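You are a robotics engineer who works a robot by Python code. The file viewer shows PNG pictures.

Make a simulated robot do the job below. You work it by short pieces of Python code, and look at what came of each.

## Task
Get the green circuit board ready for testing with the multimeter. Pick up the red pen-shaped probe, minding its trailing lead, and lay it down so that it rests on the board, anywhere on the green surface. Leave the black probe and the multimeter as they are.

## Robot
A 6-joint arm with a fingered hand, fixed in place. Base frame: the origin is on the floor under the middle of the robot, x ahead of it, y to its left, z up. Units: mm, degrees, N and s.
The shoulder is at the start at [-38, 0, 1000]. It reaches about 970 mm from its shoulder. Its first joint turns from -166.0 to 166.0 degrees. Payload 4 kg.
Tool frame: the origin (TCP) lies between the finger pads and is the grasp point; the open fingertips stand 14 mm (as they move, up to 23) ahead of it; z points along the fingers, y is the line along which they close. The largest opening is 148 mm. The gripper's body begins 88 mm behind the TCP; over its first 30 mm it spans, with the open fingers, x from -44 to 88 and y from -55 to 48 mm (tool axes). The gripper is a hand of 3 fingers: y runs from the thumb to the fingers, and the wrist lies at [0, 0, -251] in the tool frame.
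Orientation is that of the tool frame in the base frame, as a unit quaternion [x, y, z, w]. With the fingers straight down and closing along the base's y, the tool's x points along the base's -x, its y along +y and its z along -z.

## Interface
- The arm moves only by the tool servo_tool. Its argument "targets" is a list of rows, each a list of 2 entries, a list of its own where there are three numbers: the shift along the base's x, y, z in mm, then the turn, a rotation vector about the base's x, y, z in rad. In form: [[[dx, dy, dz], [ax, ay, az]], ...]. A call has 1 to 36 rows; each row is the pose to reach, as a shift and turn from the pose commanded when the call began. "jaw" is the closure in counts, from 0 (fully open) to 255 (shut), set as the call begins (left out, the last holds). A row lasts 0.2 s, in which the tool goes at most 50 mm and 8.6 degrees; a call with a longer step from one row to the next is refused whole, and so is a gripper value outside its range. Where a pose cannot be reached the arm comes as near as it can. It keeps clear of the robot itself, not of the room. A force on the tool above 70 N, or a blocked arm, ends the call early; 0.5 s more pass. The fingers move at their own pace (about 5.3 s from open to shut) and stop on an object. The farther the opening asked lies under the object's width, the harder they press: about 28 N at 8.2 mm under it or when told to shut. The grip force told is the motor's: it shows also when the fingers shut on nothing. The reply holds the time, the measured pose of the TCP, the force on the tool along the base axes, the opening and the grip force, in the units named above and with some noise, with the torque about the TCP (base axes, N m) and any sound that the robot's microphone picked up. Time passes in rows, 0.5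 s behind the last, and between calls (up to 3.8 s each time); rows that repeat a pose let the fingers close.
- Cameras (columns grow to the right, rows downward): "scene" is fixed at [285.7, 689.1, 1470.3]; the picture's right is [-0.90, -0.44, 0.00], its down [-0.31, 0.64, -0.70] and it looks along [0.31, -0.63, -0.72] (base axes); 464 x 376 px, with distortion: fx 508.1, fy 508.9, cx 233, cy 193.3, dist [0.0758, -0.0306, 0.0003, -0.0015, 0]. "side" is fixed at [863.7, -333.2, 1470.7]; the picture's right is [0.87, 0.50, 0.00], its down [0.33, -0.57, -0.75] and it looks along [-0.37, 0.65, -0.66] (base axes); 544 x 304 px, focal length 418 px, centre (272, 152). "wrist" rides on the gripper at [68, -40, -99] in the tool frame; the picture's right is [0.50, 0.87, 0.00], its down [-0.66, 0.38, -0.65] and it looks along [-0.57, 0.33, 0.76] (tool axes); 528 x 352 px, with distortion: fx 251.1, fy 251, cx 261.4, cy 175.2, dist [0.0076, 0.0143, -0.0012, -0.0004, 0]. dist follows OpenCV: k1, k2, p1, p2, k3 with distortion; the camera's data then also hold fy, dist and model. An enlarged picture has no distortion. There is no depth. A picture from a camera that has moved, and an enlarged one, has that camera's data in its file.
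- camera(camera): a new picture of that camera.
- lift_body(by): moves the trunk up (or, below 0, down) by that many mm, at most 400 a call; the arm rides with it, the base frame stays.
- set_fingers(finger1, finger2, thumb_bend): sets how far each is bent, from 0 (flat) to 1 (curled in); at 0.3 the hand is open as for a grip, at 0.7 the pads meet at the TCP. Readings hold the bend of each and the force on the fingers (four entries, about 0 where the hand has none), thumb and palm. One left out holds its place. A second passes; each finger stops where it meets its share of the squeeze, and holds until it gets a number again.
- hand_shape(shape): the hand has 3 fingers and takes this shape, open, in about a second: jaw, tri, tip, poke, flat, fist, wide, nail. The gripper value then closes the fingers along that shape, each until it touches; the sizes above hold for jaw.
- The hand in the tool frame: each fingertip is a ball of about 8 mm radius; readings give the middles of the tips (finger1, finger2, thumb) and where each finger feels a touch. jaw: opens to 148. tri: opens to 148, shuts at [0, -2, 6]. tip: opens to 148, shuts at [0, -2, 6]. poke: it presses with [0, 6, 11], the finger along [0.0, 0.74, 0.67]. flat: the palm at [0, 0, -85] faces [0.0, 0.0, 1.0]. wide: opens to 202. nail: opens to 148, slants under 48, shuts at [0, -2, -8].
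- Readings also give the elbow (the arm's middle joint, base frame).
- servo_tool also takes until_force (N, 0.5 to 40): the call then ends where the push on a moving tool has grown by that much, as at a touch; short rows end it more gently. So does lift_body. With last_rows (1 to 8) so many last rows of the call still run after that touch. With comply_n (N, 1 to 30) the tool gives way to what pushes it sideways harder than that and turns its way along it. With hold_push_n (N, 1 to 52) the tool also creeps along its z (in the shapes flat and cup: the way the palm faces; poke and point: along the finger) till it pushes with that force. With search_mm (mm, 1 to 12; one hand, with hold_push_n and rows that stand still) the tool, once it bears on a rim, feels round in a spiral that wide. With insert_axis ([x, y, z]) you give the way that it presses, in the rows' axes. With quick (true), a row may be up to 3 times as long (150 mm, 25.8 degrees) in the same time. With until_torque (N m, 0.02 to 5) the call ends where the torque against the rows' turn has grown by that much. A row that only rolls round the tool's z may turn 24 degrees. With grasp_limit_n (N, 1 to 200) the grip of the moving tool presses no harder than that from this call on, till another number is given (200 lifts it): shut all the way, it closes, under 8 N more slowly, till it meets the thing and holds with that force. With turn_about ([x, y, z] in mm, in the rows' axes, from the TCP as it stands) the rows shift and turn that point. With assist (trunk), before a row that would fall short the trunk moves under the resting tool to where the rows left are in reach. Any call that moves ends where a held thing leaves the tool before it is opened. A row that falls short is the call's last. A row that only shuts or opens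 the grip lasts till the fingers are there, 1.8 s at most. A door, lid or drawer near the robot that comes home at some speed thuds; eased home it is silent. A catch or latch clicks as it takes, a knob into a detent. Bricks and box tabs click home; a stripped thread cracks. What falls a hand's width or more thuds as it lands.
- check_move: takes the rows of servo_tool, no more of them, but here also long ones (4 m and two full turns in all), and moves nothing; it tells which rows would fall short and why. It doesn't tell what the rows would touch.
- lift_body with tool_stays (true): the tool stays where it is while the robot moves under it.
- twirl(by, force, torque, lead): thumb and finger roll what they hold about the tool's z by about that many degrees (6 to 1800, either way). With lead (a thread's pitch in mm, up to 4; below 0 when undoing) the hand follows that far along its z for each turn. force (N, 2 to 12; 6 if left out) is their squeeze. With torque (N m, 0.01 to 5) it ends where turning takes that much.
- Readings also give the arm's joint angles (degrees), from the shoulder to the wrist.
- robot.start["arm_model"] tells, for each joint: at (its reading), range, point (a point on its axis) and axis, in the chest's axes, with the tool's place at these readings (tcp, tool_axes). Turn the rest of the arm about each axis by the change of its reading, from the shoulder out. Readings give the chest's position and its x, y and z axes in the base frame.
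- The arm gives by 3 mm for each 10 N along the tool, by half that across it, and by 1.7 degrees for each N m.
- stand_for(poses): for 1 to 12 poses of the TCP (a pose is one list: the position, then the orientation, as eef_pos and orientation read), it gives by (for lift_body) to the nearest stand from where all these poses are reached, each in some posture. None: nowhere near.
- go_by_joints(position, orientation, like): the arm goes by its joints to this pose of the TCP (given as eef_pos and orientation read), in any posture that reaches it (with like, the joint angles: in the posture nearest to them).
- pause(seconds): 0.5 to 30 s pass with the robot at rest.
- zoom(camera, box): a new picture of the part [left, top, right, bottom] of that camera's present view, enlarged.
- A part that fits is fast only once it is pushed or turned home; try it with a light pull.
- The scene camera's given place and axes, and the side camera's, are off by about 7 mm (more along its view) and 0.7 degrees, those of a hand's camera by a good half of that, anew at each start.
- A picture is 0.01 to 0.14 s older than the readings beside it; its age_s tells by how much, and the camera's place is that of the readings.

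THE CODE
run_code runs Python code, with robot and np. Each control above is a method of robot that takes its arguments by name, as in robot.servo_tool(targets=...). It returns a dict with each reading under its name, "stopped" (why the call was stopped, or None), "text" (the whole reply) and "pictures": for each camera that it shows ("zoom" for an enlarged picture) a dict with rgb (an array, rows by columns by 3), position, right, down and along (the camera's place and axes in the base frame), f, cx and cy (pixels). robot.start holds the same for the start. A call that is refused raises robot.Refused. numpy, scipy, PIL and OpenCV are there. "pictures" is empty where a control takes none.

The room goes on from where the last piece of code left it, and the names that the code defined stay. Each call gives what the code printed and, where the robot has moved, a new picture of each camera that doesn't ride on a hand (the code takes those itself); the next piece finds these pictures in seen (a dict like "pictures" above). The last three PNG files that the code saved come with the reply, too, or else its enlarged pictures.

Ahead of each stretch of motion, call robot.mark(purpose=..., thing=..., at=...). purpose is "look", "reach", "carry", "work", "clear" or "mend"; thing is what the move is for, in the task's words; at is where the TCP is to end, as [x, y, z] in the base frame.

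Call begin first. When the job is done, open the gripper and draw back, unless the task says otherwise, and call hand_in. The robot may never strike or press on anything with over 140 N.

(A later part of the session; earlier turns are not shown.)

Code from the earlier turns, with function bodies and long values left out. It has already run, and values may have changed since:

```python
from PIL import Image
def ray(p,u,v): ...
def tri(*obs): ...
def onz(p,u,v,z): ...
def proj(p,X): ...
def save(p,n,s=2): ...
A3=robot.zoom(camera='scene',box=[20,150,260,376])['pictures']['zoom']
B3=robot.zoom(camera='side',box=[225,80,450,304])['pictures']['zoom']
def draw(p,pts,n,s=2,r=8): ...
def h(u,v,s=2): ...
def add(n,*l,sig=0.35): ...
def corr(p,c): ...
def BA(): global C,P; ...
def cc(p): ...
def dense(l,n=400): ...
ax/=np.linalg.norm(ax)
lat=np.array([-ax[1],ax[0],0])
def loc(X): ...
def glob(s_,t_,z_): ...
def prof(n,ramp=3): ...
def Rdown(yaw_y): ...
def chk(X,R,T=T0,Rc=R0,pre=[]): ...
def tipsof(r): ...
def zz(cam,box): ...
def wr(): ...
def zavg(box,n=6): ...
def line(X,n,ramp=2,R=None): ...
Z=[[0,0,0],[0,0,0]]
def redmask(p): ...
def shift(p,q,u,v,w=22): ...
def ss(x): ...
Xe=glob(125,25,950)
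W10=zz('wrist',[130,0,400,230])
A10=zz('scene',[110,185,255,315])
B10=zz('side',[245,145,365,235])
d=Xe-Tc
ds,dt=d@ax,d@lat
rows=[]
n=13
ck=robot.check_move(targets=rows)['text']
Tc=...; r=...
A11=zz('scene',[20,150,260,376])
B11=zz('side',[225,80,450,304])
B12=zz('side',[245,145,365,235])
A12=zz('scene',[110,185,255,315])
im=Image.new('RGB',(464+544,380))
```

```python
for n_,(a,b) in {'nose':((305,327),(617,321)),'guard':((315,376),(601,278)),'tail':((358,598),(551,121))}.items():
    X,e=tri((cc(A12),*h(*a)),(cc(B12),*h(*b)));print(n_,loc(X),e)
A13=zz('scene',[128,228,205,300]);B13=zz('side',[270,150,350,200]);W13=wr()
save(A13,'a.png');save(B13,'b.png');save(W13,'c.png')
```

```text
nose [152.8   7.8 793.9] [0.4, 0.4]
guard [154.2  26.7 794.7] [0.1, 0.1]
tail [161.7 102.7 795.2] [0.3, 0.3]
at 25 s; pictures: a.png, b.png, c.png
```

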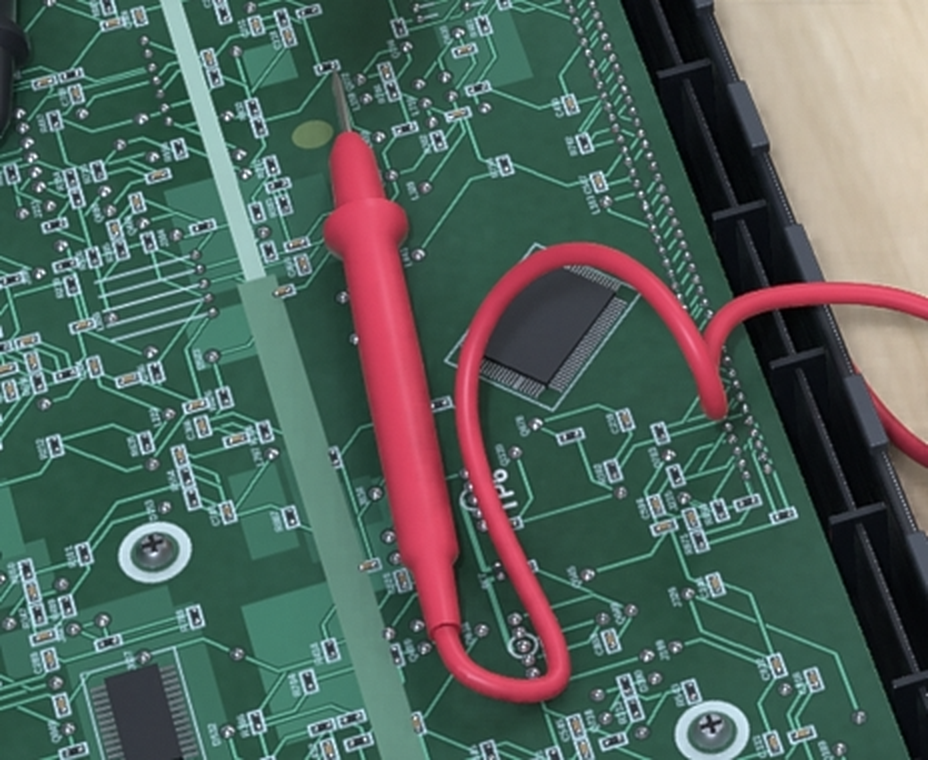

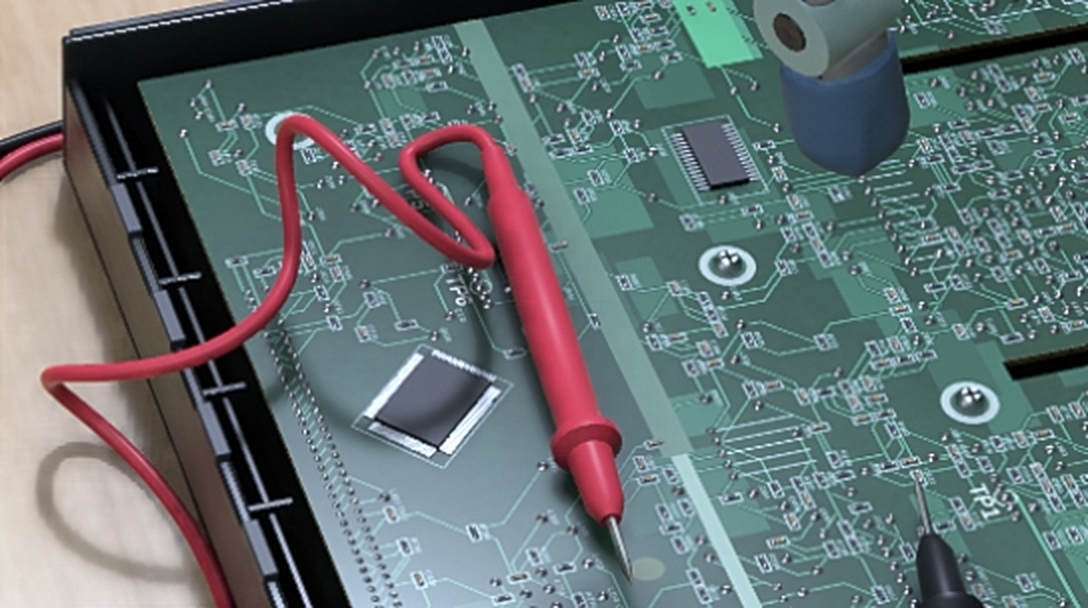

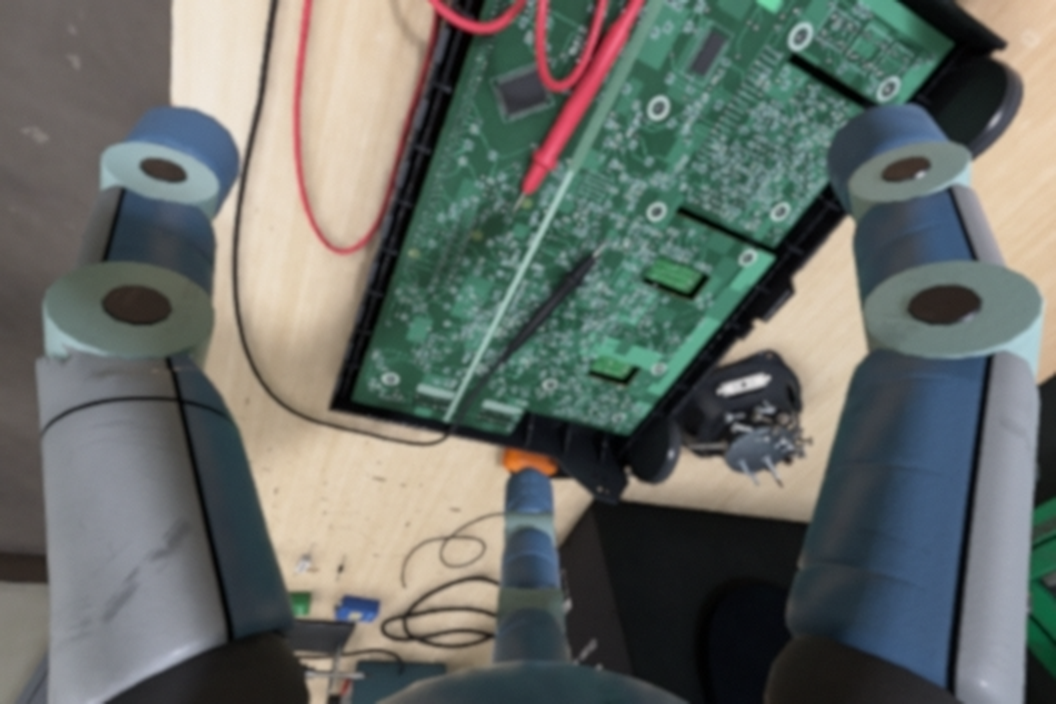

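Request:
hand_in()

```text
Handed in.
```

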